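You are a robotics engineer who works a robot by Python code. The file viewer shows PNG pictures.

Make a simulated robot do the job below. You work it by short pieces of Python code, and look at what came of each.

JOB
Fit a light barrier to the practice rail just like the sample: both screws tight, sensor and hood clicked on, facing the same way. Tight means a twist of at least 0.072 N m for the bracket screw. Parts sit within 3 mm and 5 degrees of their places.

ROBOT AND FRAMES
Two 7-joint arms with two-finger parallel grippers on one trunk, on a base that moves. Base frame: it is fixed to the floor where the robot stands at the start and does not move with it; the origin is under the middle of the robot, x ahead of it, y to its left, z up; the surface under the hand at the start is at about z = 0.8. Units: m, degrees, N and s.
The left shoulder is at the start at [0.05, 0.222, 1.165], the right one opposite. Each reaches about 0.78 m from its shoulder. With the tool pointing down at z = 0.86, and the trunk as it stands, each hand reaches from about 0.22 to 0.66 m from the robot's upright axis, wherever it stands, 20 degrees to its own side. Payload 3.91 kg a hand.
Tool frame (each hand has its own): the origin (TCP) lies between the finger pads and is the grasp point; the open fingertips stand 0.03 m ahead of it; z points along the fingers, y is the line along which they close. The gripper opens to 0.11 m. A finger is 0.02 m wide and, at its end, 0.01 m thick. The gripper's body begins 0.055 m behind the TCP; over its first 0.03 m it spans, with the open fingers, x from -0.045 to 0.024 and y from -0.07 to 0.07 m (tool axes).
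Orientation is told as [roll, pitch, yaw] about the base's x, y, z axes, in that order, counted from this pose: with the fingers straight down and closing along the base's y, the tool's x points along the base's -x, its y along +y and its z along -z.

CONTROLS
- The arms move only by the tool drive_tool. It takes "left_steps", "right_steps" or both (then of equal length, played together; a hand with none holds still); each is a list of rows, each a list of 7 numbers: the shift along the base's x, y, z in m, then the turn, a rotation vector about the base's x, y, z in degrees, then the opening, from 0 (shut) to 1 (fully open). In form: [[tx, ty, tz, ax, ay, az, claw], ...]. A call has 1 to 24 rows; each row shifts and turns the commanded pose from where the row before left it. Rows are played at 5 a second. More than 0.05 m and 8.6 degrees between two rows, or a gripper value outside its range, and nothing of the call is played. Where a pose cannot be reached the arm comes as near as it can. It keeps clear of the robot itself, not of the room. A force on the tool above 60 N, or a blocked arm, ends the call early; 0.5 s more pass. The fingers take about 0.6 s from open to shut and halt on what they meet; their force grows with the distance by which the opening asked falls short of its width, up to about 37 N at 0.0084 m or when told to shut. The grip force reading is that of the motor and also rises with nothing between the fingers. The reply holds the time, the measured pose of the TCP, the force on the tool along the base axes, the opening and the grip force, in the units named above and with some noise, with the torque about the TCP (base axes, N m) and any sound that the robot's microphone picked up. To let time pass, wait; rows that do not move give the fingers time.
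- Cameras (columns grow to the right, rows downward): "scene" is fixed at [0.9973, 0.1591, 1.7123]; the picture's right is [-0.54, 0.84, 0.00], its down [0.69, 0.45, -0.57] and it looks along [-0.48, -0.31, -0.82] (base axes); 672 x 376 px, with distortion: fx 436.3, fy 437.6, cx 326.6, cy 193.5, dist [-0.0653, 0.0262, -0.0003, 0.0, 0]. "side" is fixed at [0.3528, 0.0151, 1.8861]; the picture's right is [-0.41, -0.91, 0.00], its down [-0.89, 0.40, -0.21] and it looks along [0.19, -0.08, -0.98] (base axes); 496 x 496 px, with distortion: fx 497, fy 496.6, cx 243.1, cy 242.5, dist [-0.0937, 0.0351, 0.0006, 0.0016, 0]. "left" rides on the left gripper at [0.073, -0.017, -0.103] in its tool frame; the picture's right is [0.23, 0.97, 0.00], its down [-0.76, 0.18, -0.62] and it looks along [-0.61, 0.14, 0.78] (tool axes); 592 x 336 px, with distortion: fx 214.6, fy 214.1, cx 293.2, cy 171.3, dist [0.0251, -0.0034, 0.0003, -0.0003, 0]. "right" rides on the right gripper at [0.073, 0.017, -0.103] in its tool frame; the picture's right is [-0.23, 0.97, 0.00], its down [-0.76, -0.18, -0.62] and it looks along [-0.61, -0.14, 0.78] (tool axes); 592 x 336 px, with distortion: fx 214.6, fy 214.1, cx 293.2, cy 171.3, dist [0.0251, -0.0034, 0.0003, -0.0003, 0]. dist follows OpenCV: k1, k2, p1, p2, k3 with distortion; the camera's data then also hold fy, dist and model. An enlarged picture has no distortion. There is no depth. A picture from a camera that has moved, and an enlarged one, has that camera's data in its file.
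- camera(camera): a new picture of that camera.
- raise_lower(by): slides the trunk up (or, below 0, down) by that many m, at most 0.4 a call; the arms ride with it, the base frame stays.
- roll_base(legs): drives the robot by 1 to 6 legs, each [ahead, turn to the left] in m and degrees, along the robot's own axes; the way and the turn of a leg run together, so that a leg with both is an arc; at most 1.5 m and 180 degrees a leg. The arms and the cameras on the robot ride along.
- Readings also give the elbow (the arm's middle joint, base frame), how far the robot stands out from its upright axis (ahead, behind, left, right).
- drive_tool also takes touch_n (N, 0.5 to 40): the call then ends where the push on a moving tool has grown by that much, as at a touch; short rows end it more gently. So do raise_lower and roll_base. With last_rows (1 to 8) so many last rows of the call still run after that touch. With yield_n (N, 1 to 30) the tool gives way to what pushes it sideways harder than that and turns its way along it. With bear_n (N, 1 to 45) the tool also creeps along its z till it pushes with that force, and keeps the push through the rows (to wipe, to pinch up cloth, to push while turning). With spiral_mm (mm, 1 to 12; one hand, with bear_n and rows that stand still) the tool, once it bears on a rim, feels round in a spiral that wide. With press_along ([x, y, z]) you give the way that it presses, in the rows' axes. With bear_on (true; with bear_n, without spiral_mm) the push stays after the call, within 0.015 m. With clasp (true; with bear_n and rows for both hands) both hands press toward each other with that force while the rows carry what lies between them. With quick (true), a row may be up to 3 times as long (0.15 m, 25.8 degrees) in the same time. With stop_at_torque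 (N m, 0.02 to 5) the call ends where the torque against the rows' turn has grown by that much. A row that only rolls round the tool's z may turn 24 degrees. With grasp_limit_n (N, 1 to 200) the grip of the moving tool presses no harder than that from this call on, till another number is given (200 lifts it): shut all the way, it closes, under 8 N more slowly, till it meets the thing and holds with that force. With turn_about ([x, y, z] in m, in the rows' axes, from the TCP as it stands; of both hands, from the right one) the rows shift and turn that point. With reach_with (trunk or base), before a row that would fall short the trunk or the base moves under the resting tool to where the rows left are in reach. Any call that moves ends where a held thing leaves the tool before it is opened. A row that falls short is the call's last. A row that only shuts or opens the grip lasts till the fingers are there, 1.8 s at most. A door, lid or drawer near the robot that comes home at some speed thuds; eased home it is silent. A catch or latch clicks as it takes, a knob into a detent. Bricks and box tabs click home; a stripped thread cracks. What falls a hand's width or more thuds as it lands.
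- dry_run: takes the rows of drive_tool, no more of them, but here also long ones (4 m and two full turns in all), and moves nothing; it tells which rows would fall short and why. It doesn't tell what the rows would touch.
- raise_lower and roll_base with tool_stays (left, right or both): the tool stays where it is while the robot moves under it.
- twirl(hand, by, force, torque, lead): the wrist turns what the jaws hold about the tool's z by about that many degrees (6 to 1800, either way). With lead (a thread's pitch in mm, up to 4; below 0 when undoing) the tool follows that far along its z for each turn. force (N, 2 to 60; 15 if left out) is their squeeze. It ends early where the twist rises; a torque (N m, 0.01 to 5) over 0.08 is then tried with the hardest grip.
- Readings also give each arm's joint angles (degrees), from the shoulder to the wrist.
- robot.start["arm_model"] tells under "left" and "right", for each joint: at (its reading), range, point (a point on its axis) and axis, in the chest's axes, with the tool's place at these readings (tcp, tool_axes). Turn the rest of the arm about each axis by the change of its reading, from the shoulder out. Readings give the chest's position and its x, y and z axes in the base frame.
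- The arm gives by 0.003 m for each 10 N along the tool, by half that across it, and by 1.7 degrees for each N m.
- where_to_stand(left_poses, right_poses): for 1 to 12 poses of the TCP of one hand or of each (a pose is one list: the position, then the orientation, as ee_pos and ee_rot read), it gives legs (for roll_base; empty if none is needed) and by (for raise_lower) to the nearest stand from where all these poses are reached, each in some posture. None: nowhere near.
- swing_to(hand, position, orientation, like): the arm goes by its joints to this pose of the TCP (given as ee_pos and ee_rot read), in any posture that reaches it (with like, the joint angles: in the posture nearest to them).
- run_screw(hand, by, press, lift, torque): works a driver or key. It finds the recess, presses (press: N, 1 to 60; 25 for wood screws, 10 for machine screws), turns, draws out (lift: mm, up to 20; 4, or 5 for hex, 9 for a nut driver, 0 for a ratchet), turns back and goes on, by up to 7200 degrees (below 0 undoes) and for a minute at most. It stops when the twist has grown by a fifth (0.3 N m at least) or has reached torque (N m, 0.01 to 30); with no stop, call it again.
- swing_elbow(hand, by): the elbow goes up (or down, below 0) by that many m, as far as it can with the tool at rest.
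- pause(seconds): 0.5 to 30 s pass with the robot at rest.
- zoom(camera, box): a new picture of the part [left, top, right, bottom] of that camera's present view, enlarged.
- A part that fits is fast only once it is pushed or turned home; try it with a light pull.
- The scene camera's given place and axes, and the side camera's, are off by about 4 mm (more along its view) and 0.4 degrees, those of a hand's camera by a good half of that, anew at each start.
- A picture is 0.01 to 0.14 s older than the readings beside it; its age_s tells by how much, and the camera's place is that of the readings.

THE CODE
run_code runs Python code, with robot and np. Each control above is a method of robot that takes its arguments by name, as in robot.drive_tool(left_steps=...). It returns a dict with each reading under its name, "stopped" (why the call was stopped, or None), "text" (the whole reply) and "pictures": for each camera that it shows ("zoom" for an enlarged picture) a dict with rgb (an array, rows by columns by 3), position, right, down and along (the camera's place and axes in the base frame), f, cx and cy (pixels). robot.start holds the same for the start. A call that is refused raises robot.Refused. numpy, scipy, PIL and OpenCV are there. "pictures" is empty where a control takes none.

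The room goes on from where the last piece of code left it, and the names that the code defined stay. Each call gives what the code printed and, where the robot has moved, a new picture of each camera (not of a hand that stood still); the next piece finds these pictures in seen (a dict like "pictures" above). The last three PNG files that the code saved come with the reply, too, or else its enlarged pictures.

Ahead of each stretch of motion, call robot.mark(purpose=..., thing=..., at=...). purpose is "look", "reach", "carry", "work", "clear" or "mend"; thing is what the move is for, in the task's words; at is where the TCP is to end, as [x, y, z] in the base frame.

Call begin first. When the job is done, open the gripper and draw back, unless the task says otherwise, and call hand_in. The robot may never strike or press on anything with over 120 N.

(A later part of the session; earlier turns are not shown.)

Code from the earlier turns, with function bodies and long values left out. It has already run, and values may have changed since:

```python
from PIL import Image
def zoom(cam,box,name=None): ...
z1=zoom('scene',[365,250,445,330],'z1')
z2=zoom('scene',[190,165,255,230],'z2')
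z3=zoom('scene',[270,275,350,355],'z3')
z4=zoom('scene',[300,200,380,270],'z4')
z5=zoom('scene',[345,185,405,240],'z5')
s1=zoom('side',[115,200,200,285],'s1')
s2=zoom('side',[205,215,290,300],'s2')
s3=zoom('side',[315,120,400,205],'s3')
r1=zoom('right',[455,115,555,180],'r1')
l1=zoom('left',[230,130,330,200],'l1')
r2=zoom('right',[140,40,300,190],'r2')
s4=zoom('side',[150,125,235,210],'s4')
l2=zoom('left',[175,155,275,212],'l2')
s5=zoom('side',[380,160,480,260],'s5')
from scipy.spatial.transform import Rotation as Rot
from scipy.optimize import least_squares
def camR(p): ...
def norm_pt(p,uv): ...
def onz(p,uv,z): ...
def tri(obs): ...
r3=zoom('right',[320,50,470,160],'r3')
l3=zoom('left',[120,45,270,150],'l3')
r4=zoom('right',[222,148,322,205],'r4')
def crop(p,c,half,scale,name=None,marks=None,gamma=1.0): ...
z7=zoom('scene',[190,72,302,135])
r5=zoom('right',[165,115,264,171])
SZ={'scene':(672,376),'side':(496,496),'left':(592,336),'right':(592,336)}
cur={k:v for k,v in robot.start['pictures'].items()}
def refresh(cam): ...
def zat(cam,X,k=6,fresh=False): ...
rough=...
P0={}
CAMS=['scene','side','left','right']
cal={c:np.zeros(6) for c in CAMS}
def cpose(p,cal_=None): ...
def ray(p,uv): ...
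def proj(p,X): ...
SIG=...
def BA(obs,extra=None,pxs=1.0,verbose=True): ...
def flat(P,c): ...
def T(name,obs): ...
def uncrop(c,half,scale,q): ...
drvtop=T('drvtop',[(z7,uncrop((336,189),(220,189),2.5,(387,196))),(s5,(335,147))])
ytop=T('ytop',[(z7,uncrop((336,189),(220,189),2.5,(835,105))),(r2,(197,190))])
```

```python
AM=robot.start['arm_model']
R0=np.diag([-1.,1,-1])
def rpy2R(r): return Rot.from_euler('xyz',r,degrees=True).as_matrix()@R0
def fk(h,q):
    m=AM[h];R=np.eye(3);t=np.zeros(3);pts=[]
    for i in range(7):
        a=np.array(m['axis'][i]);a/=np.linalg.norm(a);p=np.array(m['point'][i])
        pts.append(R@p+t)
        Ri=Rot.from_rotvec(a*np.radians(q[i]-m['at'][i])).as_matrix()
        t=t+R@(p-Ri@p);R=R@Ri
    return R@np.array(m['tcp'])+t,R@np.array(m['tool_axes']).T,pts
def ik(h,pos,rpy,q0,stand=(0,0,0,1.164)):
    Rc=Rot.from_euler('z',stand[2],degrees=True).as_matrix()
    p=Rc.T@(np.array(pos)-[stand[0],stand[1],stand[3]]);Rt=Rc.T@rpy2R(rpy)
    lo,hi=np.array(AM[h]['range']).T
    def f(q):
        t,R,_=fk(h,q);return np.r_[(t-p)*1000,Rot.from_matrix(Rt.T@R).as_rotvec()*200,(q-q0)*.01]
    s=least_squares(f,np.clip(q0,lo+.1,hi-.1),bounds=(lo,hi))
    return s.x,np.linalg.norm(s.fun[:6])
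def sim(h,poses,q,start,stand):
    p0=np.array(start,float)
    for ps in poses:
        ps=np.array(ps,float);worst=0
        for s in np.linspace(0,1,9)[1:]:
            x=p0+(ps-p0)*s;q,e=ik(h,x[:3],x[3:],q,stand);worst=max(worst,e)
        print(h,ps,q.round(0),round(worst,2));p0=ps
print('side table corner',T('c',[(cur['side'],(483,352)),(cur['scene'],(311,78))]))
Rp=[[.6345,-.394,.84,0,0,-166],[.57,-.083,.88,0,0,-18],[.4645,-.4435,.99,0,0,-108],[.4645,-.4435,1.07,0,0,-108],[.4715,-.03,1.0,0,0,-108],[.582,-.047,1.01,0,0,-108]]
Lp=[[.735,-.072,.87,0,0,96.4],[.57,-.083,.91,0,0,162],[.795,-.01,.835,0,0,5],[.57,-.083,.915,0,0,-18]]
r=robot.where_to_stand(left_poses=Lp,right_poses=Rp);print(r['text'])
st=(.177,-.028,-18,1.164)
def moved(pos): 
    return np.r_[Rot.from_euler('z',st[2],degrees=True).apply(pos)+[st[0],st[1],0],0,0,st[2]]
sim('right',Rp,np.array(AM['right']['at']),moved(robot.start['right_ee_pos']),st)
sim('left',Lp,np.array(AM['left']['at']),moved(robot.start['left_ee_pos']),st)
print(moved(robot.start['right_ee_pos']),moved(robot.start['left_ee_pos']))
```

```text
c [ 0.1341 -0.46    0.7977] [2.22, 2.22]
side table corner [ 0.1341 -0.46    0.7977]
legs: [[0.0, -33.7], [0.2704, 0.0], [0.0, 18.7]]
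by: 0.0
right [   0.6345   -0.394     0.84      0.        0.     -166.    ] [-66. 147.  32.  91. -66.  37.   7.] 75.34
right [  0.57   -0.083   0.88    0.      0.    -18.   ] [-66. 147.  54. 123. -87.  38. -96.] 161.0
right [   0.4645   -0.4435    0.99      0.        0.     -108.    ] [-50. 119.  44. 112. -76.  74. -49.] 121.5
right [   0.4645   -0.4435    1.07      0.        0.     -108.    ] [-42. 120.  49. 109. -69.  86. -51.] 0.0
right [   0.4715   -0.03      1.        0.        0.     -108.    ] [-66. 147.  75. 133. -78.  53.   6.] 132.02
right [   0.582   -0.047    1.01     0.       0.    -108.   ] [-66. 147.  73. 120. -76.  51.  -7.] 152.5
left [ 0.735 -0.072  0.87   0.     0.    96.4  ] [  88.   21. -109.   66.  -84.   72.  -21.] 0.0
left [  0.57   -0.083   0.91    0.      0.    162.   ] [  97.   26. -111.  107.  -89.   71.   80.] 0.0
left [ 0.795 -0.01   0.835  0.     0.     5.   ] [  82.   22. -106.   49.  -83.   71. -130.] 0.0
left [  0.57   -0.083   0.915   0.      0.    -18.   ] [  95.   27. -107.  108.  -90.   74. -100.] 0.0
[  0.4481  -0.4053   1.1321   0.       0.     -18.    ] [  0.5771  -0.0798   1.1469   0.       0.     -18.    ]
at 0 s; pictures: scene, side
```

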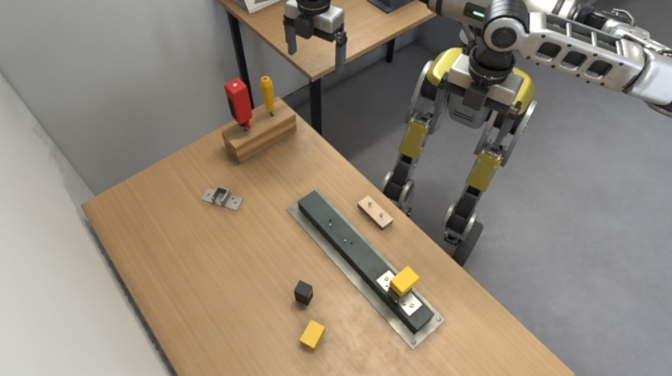

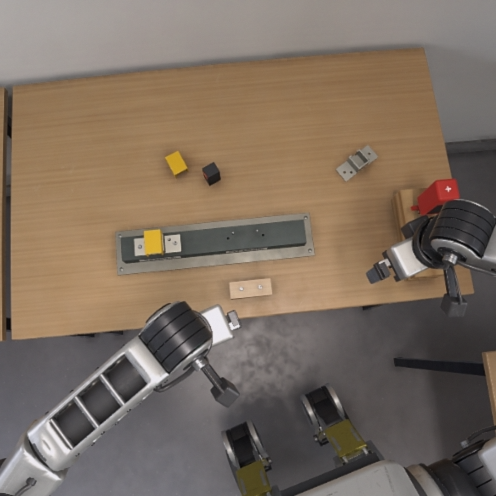

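```python
def toW(p,stand): return Rot.from_euler('z',stand[2],degrees=True).apply(p)+[stand[0],stand[1],stand[3]]
qr0=np.array(AM['right']['at'])
st=(.187,-.03,-18,1.164)
for seed in ([95,40,-100,90,-80,85,0],[110,50,-100,90,-70,95,0],[70,50,-60,90,-60,100,0]):
  for tgt in ([.6345,-.394,1.10],[.6345,-.394,1.0]):
    q1,e=ik('right',tgt,[0,0,-166],np.array(seed,float),st)
    print(tgt,q1.round(0),e)
    for s in np.linspace(0,1,6):
        t,R,pts=fk('right',qr0+(q1-qr0)*s);print('   ',toW(t,st).round(3),R[:,2].round(2),toW(pts[3],st).round(2))
q1,e=ik('right',[.6345,-.394,1.0],[0,0,-166],np.array([95,40,-100,90,-80,85,0.]),st)
sim('right',Rp,q1,[.6345,-.394,1.0,0,0,-166],st)
print(T('pelvis?',[(cur['scene'],(467,120)),(cur['side'],(310,480))]))
```

```text
[0.6345, -0.394, 1.1] [108.  32. -97.  69. -77.  98.   5.] 0.001443789463938213
    [ 0.458 -0.409  1.131] [ 0. -0. -1.] [ 0.18 -0.5   1.34]
    [ 0.413 -0.53   1.132] [ 0.14  0.2  -0.97] [ 0.09 -0.53  1.27]
    [ 0.417 -0.561  1.067] [ 0.17  0.44 -0.88] [ 0.09 -0.55  1.17]
    [ 0.492 -0.511  1.019] [ 0.05  0.58 -0.82] [ 0.17 -0.55  1.11]
    [ 0.578 -0.434  1.031] [-0.09  0.43 -0.9 ] [ 0.29 -0.53  1.14]
    [ 0.634 -0.394  1.1  ] [ 0.  0. -1.] [ 0.36 -0.47  1.24]
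[0.6345, -0.394, 1.0] [  99.   35. -100.   75.  -82.   87.    7.] 0.0007455578497460488
    [ 0.458 -0.409  1.131] [ 0. -0. -1.] [ 0.18 -0.5   1.34]
    [ 0.416 -0.529  1.118] [ 0.13  0.18 -0.97] [ 0.1  -0.53  1.27]
    [ 0.418 -0.559  1.041] [ 0.16  0.4  -0.9 ] [ 0.09 -0.54  1.17]
    [ 0.487 -0.508  0.974] [ 0.05  0.53 -0.85] [ 0.16 -0.55  1.11]
    [ 0.57  -0.428  0.96 ] [-0.08  0.41 -0.91] [ 0.27 -0.53  1.12]
    [ 0.634 -0.394  1.   ] [ 0.  0. -1.] [ 0.36 -0.48  1.2 ]
[0.6345, -0.394, 1.1] [ 111.   32. -101.   69.  -73.   96.    5.] 0.0014488817836069117
    [ 0.458 -0.409  1.131] [ 0. -0. -1.] [ 0.18 -0.5   1.34]
    [ 0.413 -0.529  1.13 ] [ 0.14  0.21 -0.97] [ 0.09 -0.53  1.27]
    [ 0.419 -0.557  1.064] [ 0.17  0.47 -0.87] [ 0.09 -0.55  1.17]
    [ 0.496 -0.504  1.017] [ 0.04  0.6  -0.8 ] [ 0.18 -0.55  1.12]
    [ 0.58  -0.426  1.03 ] [-0.1   0.45 -0.89] [ 0.29 -0.53  1.15]
    [ 0.634 -0.394  1.1  ] [ 0.  0. -1.] [ 0.36 -0.47  1.25]
[0.6345, -0.394, 1.0] [ 102.   34. -104.   75.  -79.   85.    7.] 0.0008563305010557203
    [ 0.458 -0.409  1.131] [ 0. -0. -1.] [ 0.18 -0.5   1.34]
    [ 0.416 -0.528  1.117] [ 0.13  0.2  -0.97] [ 0.09 -0.53  1.27]
    [ 0.42  -0.555  1.038] [ 0.16  0.43 -0.89] [ 0.09 -0.55  1.17]
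    [ 0.491 -0.5    0.972] [ 0.05  0.55 -0.83] [ 0.17 -0.55  1.11]
    [ 0.572 -0.42   0.959] [-0.09  0.42 -0.9 ] [ 0.28 -0.53  1.12]
    [ 0.634 -0.394  1.   ] [ 0.  0. -1.] [ 0.36 -0.48  1.21]
[0.6345, -0.394, 1.1] [ 96.  32. -75.  69. -92. 109.   6.] 0.0020206755989987213
    [ 0.458 -0.409  1.131] [ 0. -0. -1.] [ 0.18 -0.5   1.34]
    [ 0.414 -0.533  1.138] [ 0.15  0.15 -0.98] [ 0.1  -0.53  1.27]
    [ 0.408 -0.577  1.078] [ 0.18  0.35 -0.92] [ 0.09 -0.55  1.17]
    [ 0.475 -0.542  1.024] [ 0.08  0.48 -0.88] [ 0.17 -0.55  1.11]
    [ 0.567 -0.465  1.032] [-0.05  0.38 -0.92] [ 0.28 -0.53  1.11]
    [ 0.634 -0.394  1.1  ] [ 0.  0. -1.] [ 0.37 -0.47  1.2 ]
[0.6345, -0.394, 1.0] [ 85.  34. -77.  75. -97.  99.   8.] 0.0014600984478891313
    [ 0.458 -0.409  1.131] [ 0. -0. -1.] [ 0.18 -0.5   1.34]
    [ 0.418 -0.532  1.124] [ 0.13  0.13 -0.98] [ 0.1  -0.53  1.27]
    [ 0.409 -0.576  1.053] [ 0.15  0.3  -0.94] [ 0.09 -0.55  1.17]
    [ 0.468 -0.541  0.981] [ 0.07  0.42 -0.91] [ 0.15 -0.55  1.1 ]
    [ 0.557 -0.464  0.962] [-0.05  0.34 -0.94] [ 0.26 -0.53  1.09]
    [ 0.634 -0.394  1.   ] [ 0.  0. -1.] [ 0.36 -0.48  1.15]
right [   0.6345   -0.394     0.84      0.        0.     -166.    ] [  83.   31. -105.   69.  -89.   70.    6.] 0.0
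right [  0.57   -0.083   0.88    0.      0.    -18.   ] [  87.    1. -105.   88.  -92.   75.  -93.] 0.0
right [   0.4645   -0.4435    0.99      0.        0.     -108.    ] [ 105.   69. -105.  114.  -85.   87.  -46.] 0.0
right [   0.4645   -0.4435    1.07      0.        0.     -108.    ] [113.  68. -99. 111. -77.  98. -46.] 0.0
right [   0.4715   -0.03      1.        0.        0.     -108.    ] [106.  -3. -97. 107. -77.  78.  17.] 0.0
right [   0.582   -0.047    1.01     0.       0.    -108.   ] [103.  -5. -98.  82. -76.  83.  -5.] 0.0
pelvis? [0.0539 0.0102 0.8124] [10.7, 10.7]
[0.0539 0.0102 0.8124]
at 0 s; pictures: none, as the robot has not moved
```

```python
GP=np.array([[x,y,z] for x in(-.012,.012) for y in(-.07,-.055,.055,.07) for z in(.03,0,-.03)]+[[x,y,-.055] for x in(-.045,.024) for y in(-.07,0,.07)]+[[.073+a,.017+b,-.085] for a in(-.02,.02) for b in(-.02,.02)])
def clear(Pw):
    d=9
    for c,r_,top in ((drvtop[:2],.028,1.027),(ytop[:2],.015,.997)):
        dr=np.maximum(np.linalg.norm(Pw[:,:2]-c,axis=1)-r_,0);dz=np.maximum(Pw[:,2]-top,0);d=min(d,np.hypot(dr,dz).min())
    return d
def swingsim(q0,q1,stand):
    cl=9;zs=[];ts=[]
    for s in np.linspace(0,1,41):
        t,R,_=fk('right',q0+(q1-q0)*s);cl=min(cl,clear(toW(t+GP@R.T,stand)));ts.append(t)
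    ts=np.array(ts);u=ts[-1]-ts[0];L=np.linalg.norm(u);u/=L
    a=np.clip((ts-ts[0])@u,0,L);dev=np.linalg.norm(ts-ts[0]-a[:,None]*u,axis=1).max()
    return round(cl,3),round(min(ts[0,2],ts[-1,2])-ts[:,2].min(),3),round(dev,3)
for stand,nm in (((.187,-.03,-18,1.164),'after'),):
  for tgt in ([.6345,-.394,1.15],[.6345,-.394,1.2],[.58,-.42,1.13],[.58,-.42,1.17],[.54,-.45,1.13],[.54,-.45,1.16],[.56,-.5,1.13],[.6,-.5,1.1],[.6,-.5,1.05],[.5,-.5,1.13],[.6345,-.394,.97]):
    for seed in ([95,40,-100,90,-80,85,0],[70,50,-60,90,-60,100,0]):
        q1,e=ik('right',tgt,[0,0,-166],np.array(seed,float),stand)
        print(nm,tgt,q1.round(0),round(e,2),swingsim(qr0,q1,stand),'before',swingsim(qr0,q1,(0,0,0,1.164)))
```

```text
after [0.6345, -0.394, 1.15] [113.  30. -96.  64. -75. 104.   3.] 0.0 (np.float64(0.0), np.float64(0.094), np.float64(0.171)) before (np.float64(0.0), np.float64(0.094), np.float64(0.171))
after [0.6345, -0.394, 1.15] [102.  29. -75.  64. -90. 113.   4.] 0.0 (np.float64(0.0), np.float64(0.09), np.float64(0.186)) before (np.float64(0.0), np.float64(0.09), np.float64(0.186))
after [0.6345, -0.394, 1.2] [117.  25. -95.  55. -74. 110.  -1.] 0.0 (np.float64(0.006), np.float64(0.081), np.float64(0.178)) before (np.float64(0.0), np.float64(0.081), np.float64(0.178))
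after [0.6345, -0.394, 1.2] [111.  25. -82.  55. -84. 115.   1.] 0.0 (np.float64(0.015), np.float64(0.077), np.float64(0.188)) before (np.float64(0.0), np.float64(0.077), np.float64(0.188))
after [0.58, -0.42, 1.13] [113.  43. -95.  81. -75. 103.   7.] 0.0 (np.float64(0.005), np.float64(0.078), np.float64(0.157)) before (np.float64(0.004), np.float64(0.078), np.float64(0.157))
after [0.58, -0.42, 1.13] [ 97.  41. -70.  81. -89. 115.   9.] 0.0 (np.float64(0.012), np.float64(0.073), np.float64(0.169)) before (np.float64(0.0), np.float64(0.073), np.float64(0.169))
after [0.58, -0.42, 1.17] [116.  40. -94.  76. -73. 107.   5.] 0.0 (np.float64(0.021), np.float64(0.063), np.float64(0.159)) before (np.float64(0.012), np.float64(0.063), np.float64(0.159))
after [0.58, -0.42, 1.17] [106.  40. -78.  76. -83. 115.   7.] 0.0 (np.float64(0.028), np.float64(0.058), np.float64(0.168)) before (np.float64(0.007), np.float64(0.058), np.float64(0.168))
after [0.54, -0.45, 1.13] [114.  52. -95.  88. -76. 105.   5.] 0.0 (np.float64(0.019), np.float64(0.066), np.float64(0.157)) before (np.float64(0.008), np.float64(0.066), np.float64(0.157))
after [0.54, -0.45, 1.13] [ 97.  51. -71.  88. -86. 115.   7.] 0.0 (np.float64(0.027), np.float64(0.06), np.float64(0.165)) before (np.float64(0.001), np.float64(0.06), np.float64(0.165))
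after [0.54, -0.45, 1.16] [117.  50. -94.  85. -74. 108.   5.] 0.0 (np.float64(0.034), np.float64(0.054), np.float64(0.158)) before (np.float64(0.015), np.float64(0.054), np.float64(0.158))
after [0.54, -0.45, 1.16] [106.  49. -78.  85. -81. 115.   6.] 0.0 (np.float64(0.041), np.float64(0.049), np.float64(0.164)) before (np.float64(0.013), np.float64(0.049), np.float64(0.164))
after [0.56, -0.5, 1.13] [113.  50. -96.  75. -78. 105.  -6.] 0.0 (np.float64(0.011), np.float64(0.081), np.float64(0.172)) before (np.float64(0.0), np.float64(0.081), np.float64(0.172))
after [0.56, -0.5, 1.13] [ 98.  49. -71.  75. -91. 115.  -5.] 0.0 (np.float64(0.025), np.float64(0.07), np.float64(0.182)) before (np.float64(0.0), np.float64(0.07), np.float64(0.182))
after [0.6, -0.5, 1.1] [109.  43. -98.  66. -80. 100.  -9.] 0.0 (np.float64(0.0), np.float64(0.084), np.float64(0.186)) before (np.float64(0.0), np.float64(0.084), np.float64(0.186))
after [0.6, -0.5, 1.1] [ 96.  42. -74.  66. -94. 110.  -9.] 0.0 (np.float64(0.017), np.float64(0.073), np.float64(0.199)) before (np.float64(0.0), np.float64(0.073), np.float64(0.199))
after [0.6, -0.5, 1.05] [104.  45. -99.  70. -81.  94.  -8.] 0.0 (np.float64(0.0), np.float64(0.06), np.float64(0.182)) before (np.float64(0.0), np.float64(0.06), np.float64(0.182))
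after [0.6, -0.5, 1.05] [ 90.  44. -74.  70. -96. 105.  -7.] 0.0 (np.float64(0.013), np.float64(0.049), np.float64(0.196)) before (np.float64(0.0), np.float64(0.049), np.float64(0.196))
after [0.5, -0.5, 1.13] [114.  61. -94.  90. -78. 108.  -1.] 0.0 (np.float64(0.035), np.float64(0.057), np.float64(0.138)) before (np.float64(0.005), np.float64(0.057), np.float64(0.138))
after [0.5, -0.5, 1.13] [ 99.  60. -73.  90. -85. 115.  -0.] 0.0 (np.float64(0.042), np.float64(0.049), np.float64(0.141)) before (np.float64(0.014), np.float64(0.049), np.float64(0.141))
after [0.6345, -0.394, 0.97] [  96.   35. -101.   75.  -83.   84.    8.] 0.0 (np.float64(0.0), np.float64(0.033), np.float64(0.184)) before (np.float64(0.0), np.float64(0.033), np.float64(0.184))
after [0.6345, -0.394, 0.97] [ 82.  35. -77.  75. -98.  96.   8.] 0.0 (np.float64(0.0), np.float64(0.031), np.float64(0.201)) before (np.float64(0.0), np.float64(0.031), np.float64(0.201))
at 0 s; pictures: none, as the robot has not moved
```

```python
def arc(d,a):
    r_=d/np.radians(a);return (r_*np.sin(np.radians(a)),r_*(1-np.cos(np.radians(a))),a,1.164)
def rel(ps,stand):
    return [list(map(float,np.r_[Rot.from_euler('z',-stand[2],degrees=True).apply(np.array(p[:3])-[stand[0],stand[1],0]),0,0,(p[5]-stand[2]+180)%360-180])) for p in ps]
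Rp2=Rp+[[.4715,-.03,1.06,0,0,-108],[.582,-.047,1.06,0,0,-108]]
Lp2=Lp+[[.795,-.01,.96,0,0,5]]
for d,a in ((.16,-18),(.18,-18),(.2,-18),(.22,-18),(.18,-12),(.2,-12),(.18,-24),(.2,-24)):
    s_=arc(d,a);r=robot.where_to_stand(left_poses=rel(Lp2,s_),right_poses=rel(Rp2,s_));print(d,a,np.round(s_,3),r['text'].replace('\n',' '))
print(onz(cur['right'],(135,128),0.0))
```

```text
0.16 -18 [  0.157  -0.025 -18.      1.164] legs: [[0.0, 56.3], [0.2704, 0.0], [0.0, -71.3]] by: -0.1
0.18 -18 [  0.177  -0.028 -18.      1.164] legs: [[0.0, 63.4], [0.1677, 0.0], [0.0, -63.4]] by: 0.0
0.2 -18 [  0.197  -0.031 -18.      1.164] legs: [[0.0, -45.0], [0.1061, 0.0], [0.0, 45.0]] by: 0.0
0.22 -18 [  0.216  -0.034 -18.      1.164] legs: [[0.0, 71.6], [0.2372, 0.0], [0.0, -86.6]] by: -0.1
0.18 -12 [  0.179  -0.019 -12.      1.164] legs: [[0.0, 63.4], [0.1677, 0.0], [0.0, -78.4]] by: -0.1
0.2 -12 [  0.199  -0.021 -12.      1.164] legs: [[0.0, 63.4], [0.1677, 0.0], [0.0, -78.4]] by: -0.1
0.18 -24 [  0.175  -0.037 -24.      1.164] legs: [[0.0, 71.6], [0.2372, 0.0], [0.0, -71.6]] by: -0.1
0.2 -24 [  0.194  -0.041 -24.      1.164] legs: [[0.0, 45.0], [0.1061, 0.0], [0.0, -30.0]] by: 0.0
[ 0.6961 -1.3697  0.    ]
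at 0 s; pictures: scene, side
```

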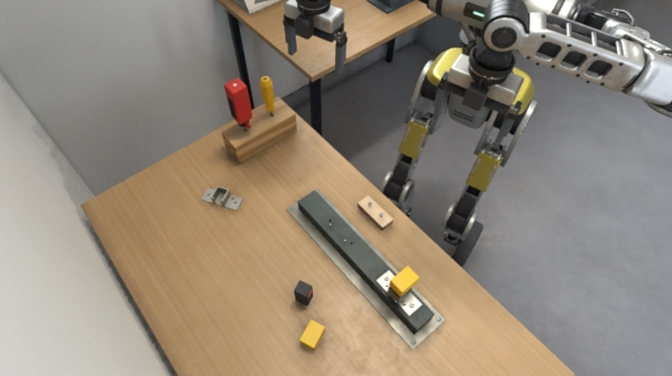

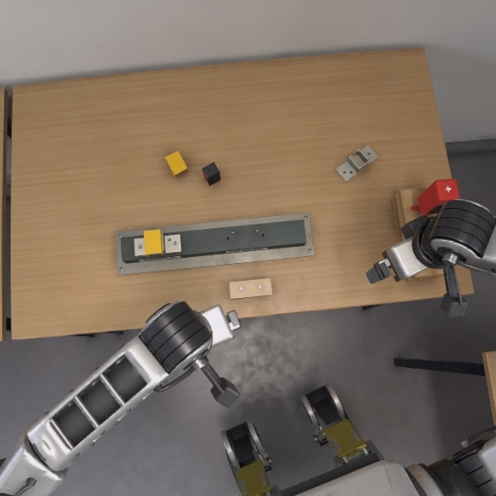

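```python
import time
def okp(h,p,s_):
    r=robot.where_to_stand(**{h+'_poses':rel([p],s_)});return 'ok' if (r.get('legs')==[] and not r.get('by')) else r['text'].replace('\n',' ')
t=time.time()
for s_ in (arc(.19,-18),):
    for h,PP in (('right',Rp2),('left',Lp2)):
        for p in PP: print(h,p,okp(h,p,s_))
print(time.time()-t)
```

```text
right [0.6345, -0.394, 0.84, 0, 0, -166] legs: [[0.075, 0.0]] by: 0.0
right [0.57, -0.083, 0.88, 0, 0, -18] ok
right [0.4645, -0.4435, 0.99, 0, 0, -108] ok
right [0.4645, -0.4435, 1.07, 0, 0, -108] ok
right [0.4715, -0.03, 1.0, 0, 0, -108] ok
right [0.582, -0.047, 1.01, 0, 0, -108] legs: [[0.075, 0.0]] by: 0.0
right [0.4715, -0.03, 1.06, 0, 0, -108] legs: [] by: -0.1
right [0.582, -0.047, 1.06, 0, 0, -108] legs: [[0.075, 0.0]] by: -0.1
left [0.735, -0.072, 0.87, 0, 0, 96.4] legs: [[0.075, 0.0]] by: 0.0
left [0.57, -0.083, 0.91, 0, 0, 162] ok
left [0.795, -0.01, 0.835, 0, 0, 5] legs: [[0.075, 0.0]] by: 0.0
left [0.57, -0.083, 0.915, 0, 0, -18] ok
left [0.795, -0.01, 0.96, 0, 0, 5] legs: [[0.075, 0.0]] by: 0.0
1.0266780853271484
at 0 s; pictures: scene, side
```

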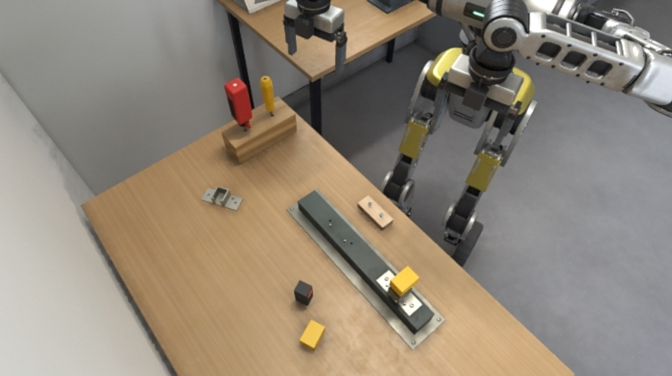

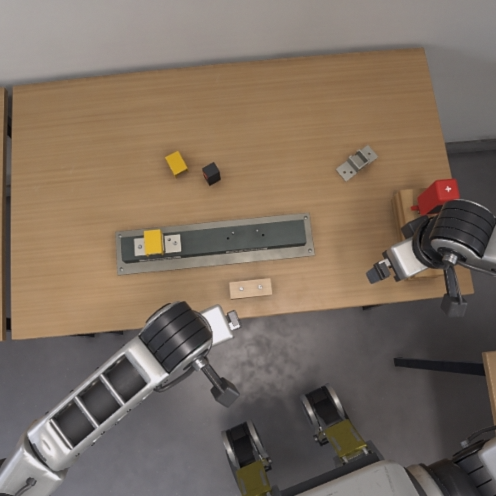

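```python
s_=arc(.2,-18)
def dry_rows(start,poses):
    rows=[];p0=np.array(start,float)
    for p in poses:
        p=np.array(p,float);rows.append(list(map(float,p-p0))+[.6]);p0=p
    return rows
def rel2(ps,stand):
    return [np.r_[Rot.from_euler('z',-stand[2],degrees=True).apply(np.array(p[:3])-[stand[0],stand[1],0]),0,0,p[5]-stand[2]] for p in ps]
L0=np.r_[robot.start['left_ee_pos'],0,0,0]
r=robot.dry_run(left_steps=dry_rows(L0,rel2(Lp2,s_)));print(r['text'])
mir=[p*[1,-1,1,1,1,-1] for p in rel2(Rp2,s_)]
r=robot.dry_run(left_steps=dry_rows(L0,mir));print(r['text'])
r=robot.dry_run(right_steps=dry_rows(np.r_[robot.start['right_ee_pos'],0,0,0],rel2(Rp2,s_)));print(r['text'])
```

```text
every row is in reach
every row is in reach
right hand would fall short: row 1, 2, 3, 5, 6, 7, 8 (row 1: joint 1, 2 at its end (1 is at the shoulder); short by 0.085 m and 37.0 degrees; no clear posture reaches the last pose from here; it does with the base 0.1 m ahead and 0.0 to the left and the trunk moved by -0.15; with reach_with the robot looks for a place from which the rows are in reach)
at 0 s; pictures: scene, side
```

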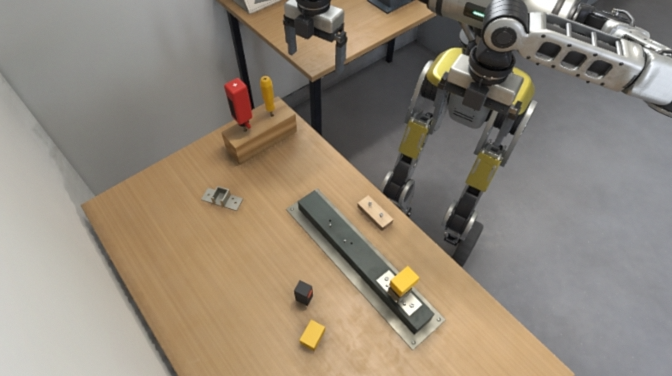

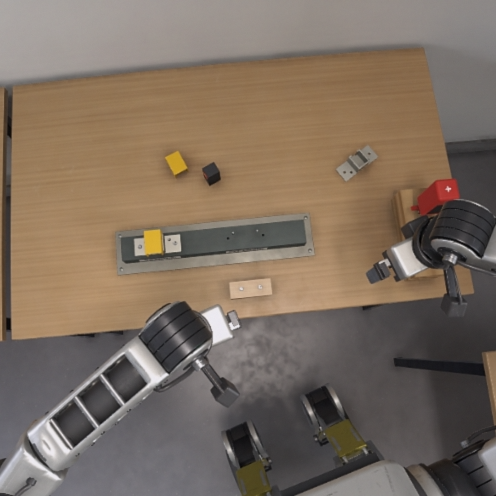

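```python
FE=dict(fit=[.57,-.083,.84],scr=[.465,-.049,.825],brk=[.6345,-.394,.81],smp=[.628,.098,.865],sen=[.735,-.072,.835],hood=[.795,-.01,.815],drv=[.4645,-.4435,1.0])
Z0={}
for c in CAMS:
    for n,X in FE.items():
        uv=proj(cur[c],X)
        if 0<uv[0]<SZ[c][0] and 0<uv[1]<SZ[c][1]: Z0[c,n]=zat(c,X,6 if c in('scene','side') else 6)
S=dict(robot.start)
def tool(h,S_=None):
    S_=S_ or S;return np.array(S_[h+'_ee_pos'],float),rpy2R(S_[h+'_ee_rot'])
F0={}
for h in('left','right'):
    t,R=tool(h)
    for sg in(-1,1): F0[h,sg]=zat(h,t+R@[0,sg*.055,.018],4)
    ims=[]
    for sg in(-1,1):
        p=F0[h,sg];ims.append(crop(p,(296,168),(200,168),1.8,marks=[proj(p,t+R@[x,sg*.055,z]) for x in(-.01,0,.01) for z in(0,.03)],gamma=.7))
    Image.fromarray(np.hstack(ims)).save('f_'+h+'.png')
```

```text
at 0 s; pictures: f_left.png, f_right.png
```

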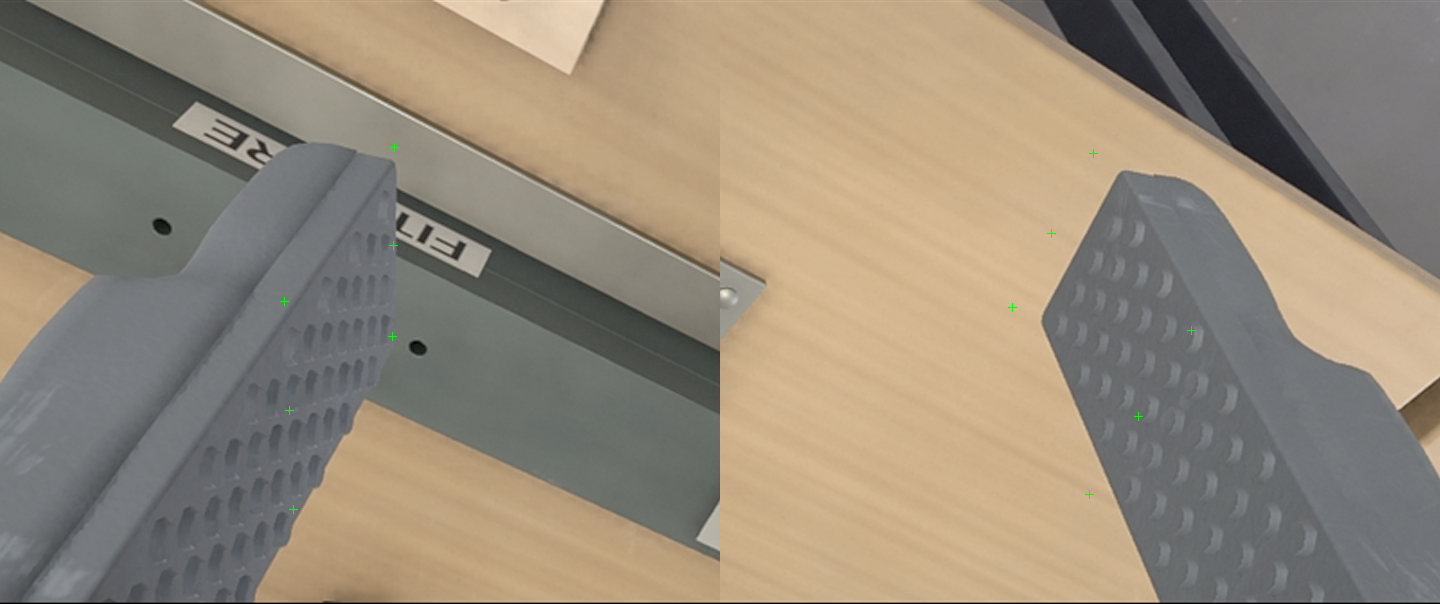

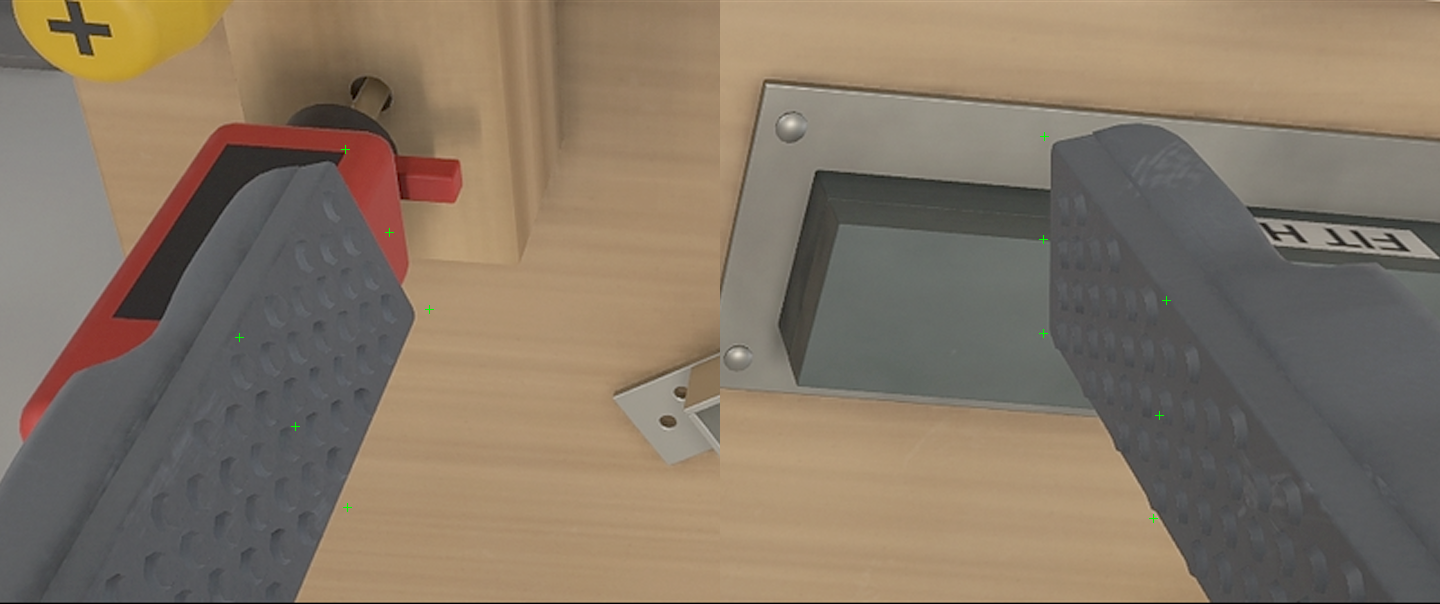

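```python
FO=[]
def uc(q,half2=False): return uncrop((296,168),(200,168),1.8,(q[0]-(720 if half2 else 0),q[1]))
for h,sg,xs,q in (('left',-1,1,(395,158)),('left',-1,-1,(394,340)),('left',1,1,(1123,169)),('left',1,-1,(1041,321)),
                  ('right',-1,1,(331,161)),('right',-1,-1,(415,315)),('right',1,1,(1052,143)),('right',1,-1,(1050,338))):
    t,R=tool(h);FO.append((F0[h,sg],t,R,xs,sg*.055,norm_pt(F0[h,sg],uc(q,sg>0))))
def fingers(P,c):
    r=[];ws=[];zs=[]
    for p,t,R,xs,y,m in FO:
        o,Rc=cpose(p,c);o=R.T@(o-t);d=R.T@Rc@m;x=o+d*(.03-o[2])/d[2]
        r+=[(x[1]-y)/.0006,(x[0]-xs*.01)/.0008]
    return r
P=BA(rough,lambda P,c:flat(P,c)+fingers(P,c),verbose=False)
for k in CAMS: print(k,cal[k][:3]*1000,np.degrees(cal[k][3:]))
print(np.round(fingers(P,cal),1),P['holeR'],P['bS1'])
def upd(r,show=True):
    for k,v in r.items():
        if k!='pictures': S[k]=v
    for c,p in r.get('pictures',{}).items():
        if c in CAMS: p['cam']=c;cur[c]=p
    if show: print(r['text'])
    return r
s_=arc(.2,-18)
robot.mark(purpose='reach',thing='bracket',at=[float(x) for x in toW(np.array(S['right_ee_pos'])-[0,0,1.164],s_)])
r=upd(robot.roll_base(legs=[[.2,-18]]))
```

```text
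scene [-1.0418  1.6171  0.4163] [-0.0963 -0.14    0.066 ]
side [ 0.0564 -1.89    4.4855] [ 0.2215 -0.1556 -0.164 ]
left [-3.1361 -1.5155 -1.7726] [-0.0877 -0.1262  0.1791]
right [ 2.1458 -2.8517  4.3675] [ 0.0737 -0.0514 -0.2685]
[-0.4 -0.5 -0.3  0.9  0.8 -0.5  0.9  0.2 -0.2 -0.6 -0.2  0.5 -0.1 -0.4 -0.1  0.2] [ 0.5585 -0.1198  0.8383] [ 0.6254 -0.3574  0.8021]
time_s: 1.9
left_ee_pos: [0.5974, -0.0821, 1.1471]
left_ee_rot: [0.1, -0.1, -17.9]
left_contact_force: [-0.2, 0.3, 0.8]
left_wrist_torque: [-0.02, 0.0, 0.04]
left_finger_gap: 0.1099
left_finger_force: 0.1
left_joint angles: [114.3, 27.2, -87.3, 98.0, -66.4, 100.1, -106.4]
left_elbow: [0.5863, 0.2018, 1.279]
right_ee_pos: [0.4665, -0.4101, 1.1315]
right_ee_rot: [0.0, 0.0, -18.2]
right_contact_force: [0.7, -0.6, 0.2]
right_wrist_torque: [0.01, -0.02, -0.01]
right_finger_gap: 0.1099
right_finger_force: 0.1
right_joint angles: [-22.7, 129.4, 36.0, 111.0, -54.0, 83.7, -141.0]
right_elbow: [0.1919, -0.4978, 1.3405]
trunk travel left (down, up): [-0.407, 0.076]
robot x, y, heading: [0.1964, -0.0302, -17.9]
stands out: [0.442, 0.293, 0.398, 0.52]
chest position: [0.1957, -0.0302, 1.1641]
chest axes: [[0.9509, -0.3095, -0.0004], [0.3095, 0.9509, 0.0001], [0.0003, -0.0002, 1.0]]
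at 2 s; pictures: scene, right, left, side
```

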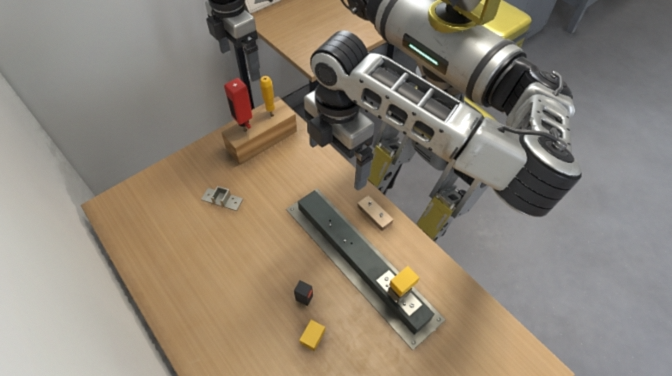

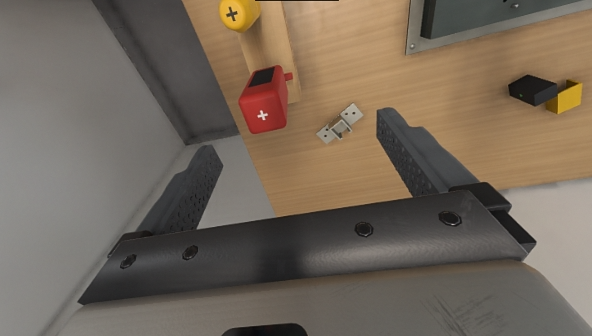

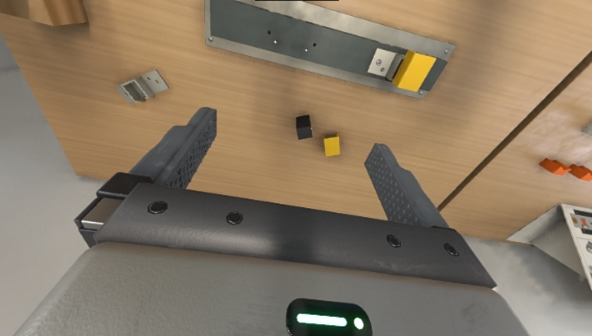

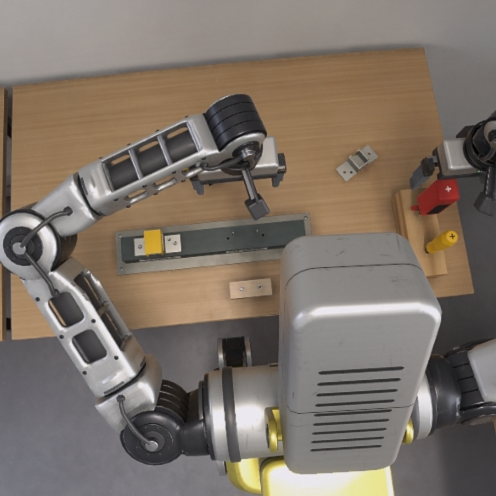

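```python
for i in range(4):
    r=robot.camera(camera='right');p=r['pictures']['right'];print(p['position'],p['along'],p['right'],list(r.keys()))
print(r['text'])
Z1={}
for c,n in (('left','fit'),('left','brk'),('left','smp'),('left','sen'),('left','hood'),('right','brk'),('right','sen'),('right','drv')):
    Z1[c,n]=zat(c,FE[n],6 if n!='drv' else 3.5)
    print(Z1[c,n]['position'])
Image.fromarray(np.vstack([np.hstack([Z1['left','fit']['rgb'],Z1['left','brk']['rgb']]),np.hstack([Z1['left','smp']['rgb'],Z1['left','sen']['rgb']])])).save('a1.png')
Image.fromarray(np.vstack([np.hstack([Z1['right','brk']['rgb'],Z1['right','sen']['rgb']]),np.hstack([Z1['right','drv']['rgb'],Z1['left','hood']['rgb']])])).save('a2.png')
```

```text
[ 0.4028 -0.3703  1.2316] [ 0.5316 -0.3231 -0.783 ] [0.5195 0.8545 0.    ] ['stopped', 'text', 'taken', 'pictures']
[ 0.4028 -0.3703  1.2316] [ 0.5316 -0.3231 -0.783 ] [0.5195 0.8545 0.    ] ['stopped', 'text', 'taken', 'pictures']
[ 0.4028 -0.3703  1.2316] [ 0.5316 -0.3231 -0.783 ] [0.5195 0.8545 0.    ] ['stopped', 'text', 'taken', 'pictures']
[ 0.4028 -0.3703  1.2316] [ 0.5316 -0.3231 -0.783 ] [0.5195 0.8545 0.    ] ['stopped', 'text', 'taken', 'pictures']
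taken
[ 0.5236 -0.0752  1.2488]
[ 0.5236 -0.0752  1.2488]
[ 0.5236 -0.0752  1.2488]
[ 0.5236 -0.0752  1.2488]
[ 0.5236 -0.0752  1.2488]
[ 0.4028 -0.3703  1.2316]
[ 0.4028 -0.3703  1.2316]
[ 0.4028 -0.3703  1.2316]
at 2 s; pictures: a1.png, a2.png
```

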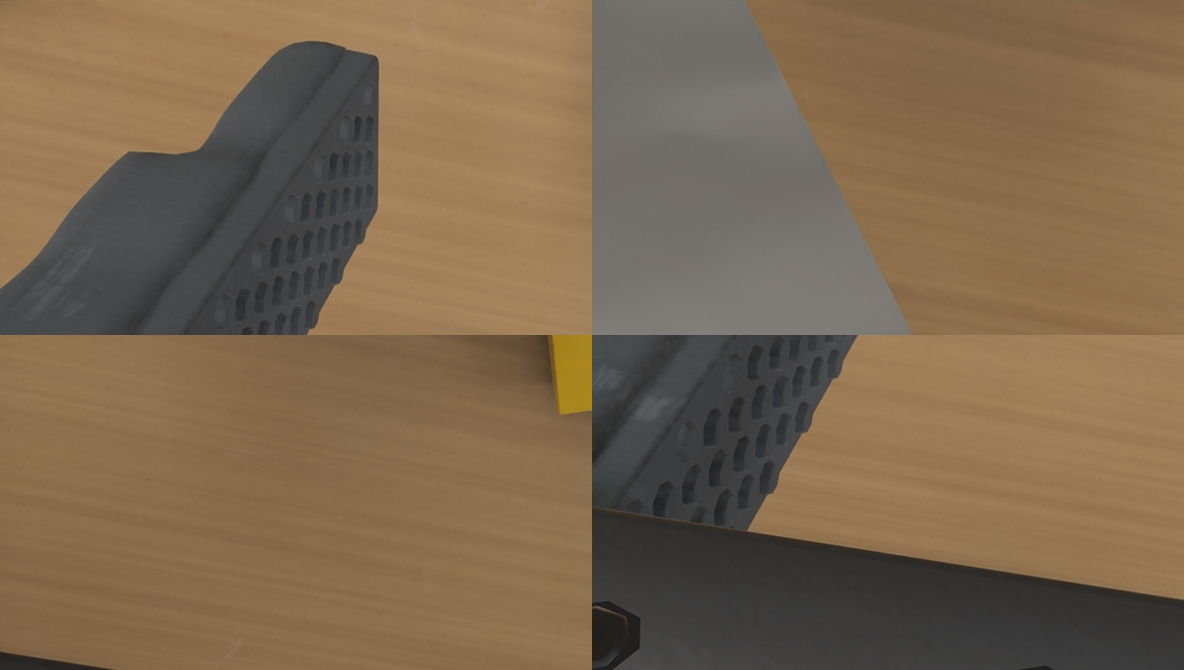

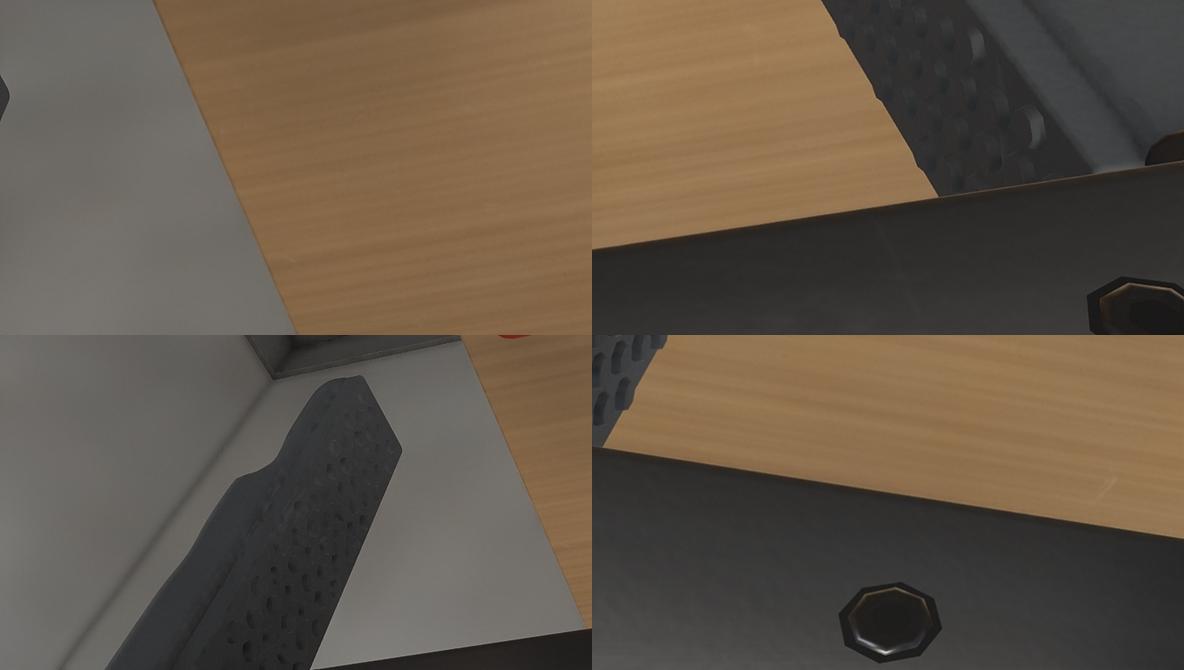

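```python
for h in('left','right'):
    print(h,seen[h]['position'],seen[h]['along'],seen[h]['right'])
    p=refresh(h);print(h,p['position'],p['along'],p['right'])
    t,R=tool(h);print(' in tool',R.T@(p['position']-t),R.T@p['along'])
    t,R=tool(h,robot.start);p=robot.start['pictures'][h];print(' start',R.T@(p['position']-t),R.T@p['along'])
Z1={}
for c,n in (('left','fit'),('left','brk'),('left','smp'),('left','sen'),('left','hood'),('right','brk'),('right','sen'),('right','drv')):
    Z1[c,n]=zat(c,FE[n],6 if n!='drv' else 3.5)
    print(Z1[c,n]['position'])
Image.fromarray(np.vstack([np.hstack([Z1['left','fit']['rgb'],Z1['left','brk']['rgb']]),np.hstack([Z1['left','smp']['rgb'],Z1['left','sen']['rgb']])])).save('a1.png')
Image.fromarray(np.vstack([np.hstack([Z1['right','brk']['rgb'],Z1['right','sen']['rgb']]),np.hstack([Z1['right','drv']['rgb'],Z1['left','hood']['rgb']])])).save('a2.png')
```

```text
left [ 0.5236 -0.0752  1.2488] [ 0.6205 -0.0529 -0.7824] [ 0.0829  0.9965 -0.0016]
left [ 0.5236 -0.0752  1.2488] [ 0.6205 -0.0529 -0.7824] [ 0.0829  0.9965 -0.0016]
 in tool [ 0.0722 -0.0159 -0.1019] [-0.6054  0.139   0.7837]
 start [ 0.0726 -0.0161 -0.1025] [-0.6063  0.1419  0.7825]
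right [ 0.4028 -0.3703  1.2316] [ 0.5316 -0.3231 -0.783 ] [0.5195 0.8545 0.    ]
right [ 0.4028 -0.3703  1.2316] [ 0.5316 -0.3231 -0.783 ] [0.5195 0.8545 0.    ]
 in tool [ 0.0729  0.0179 -0.1001] [-0.6059 -0.1409  0.783 ]
 start [ 0.0734  0.0156 -0.1024] [-0.6069 -0.1428  0.7818]
[ 0.5236 -0.0752  1.2488]
[ 0.5236 -0.0752  1.2488]
[ 0.5236 -0.0752  1.2488]
[ 0.5236 -0.0752  1.2488]
[ 0.5236 -0.0752  1.2488]
[ 0.4028 -0.3703  1.2316]
[ 0.4028 -0.3703  1.2316]
[ 0.4028 -0.3703  1.2316]
at 2 s; pictures: a1.png, a2.png
```

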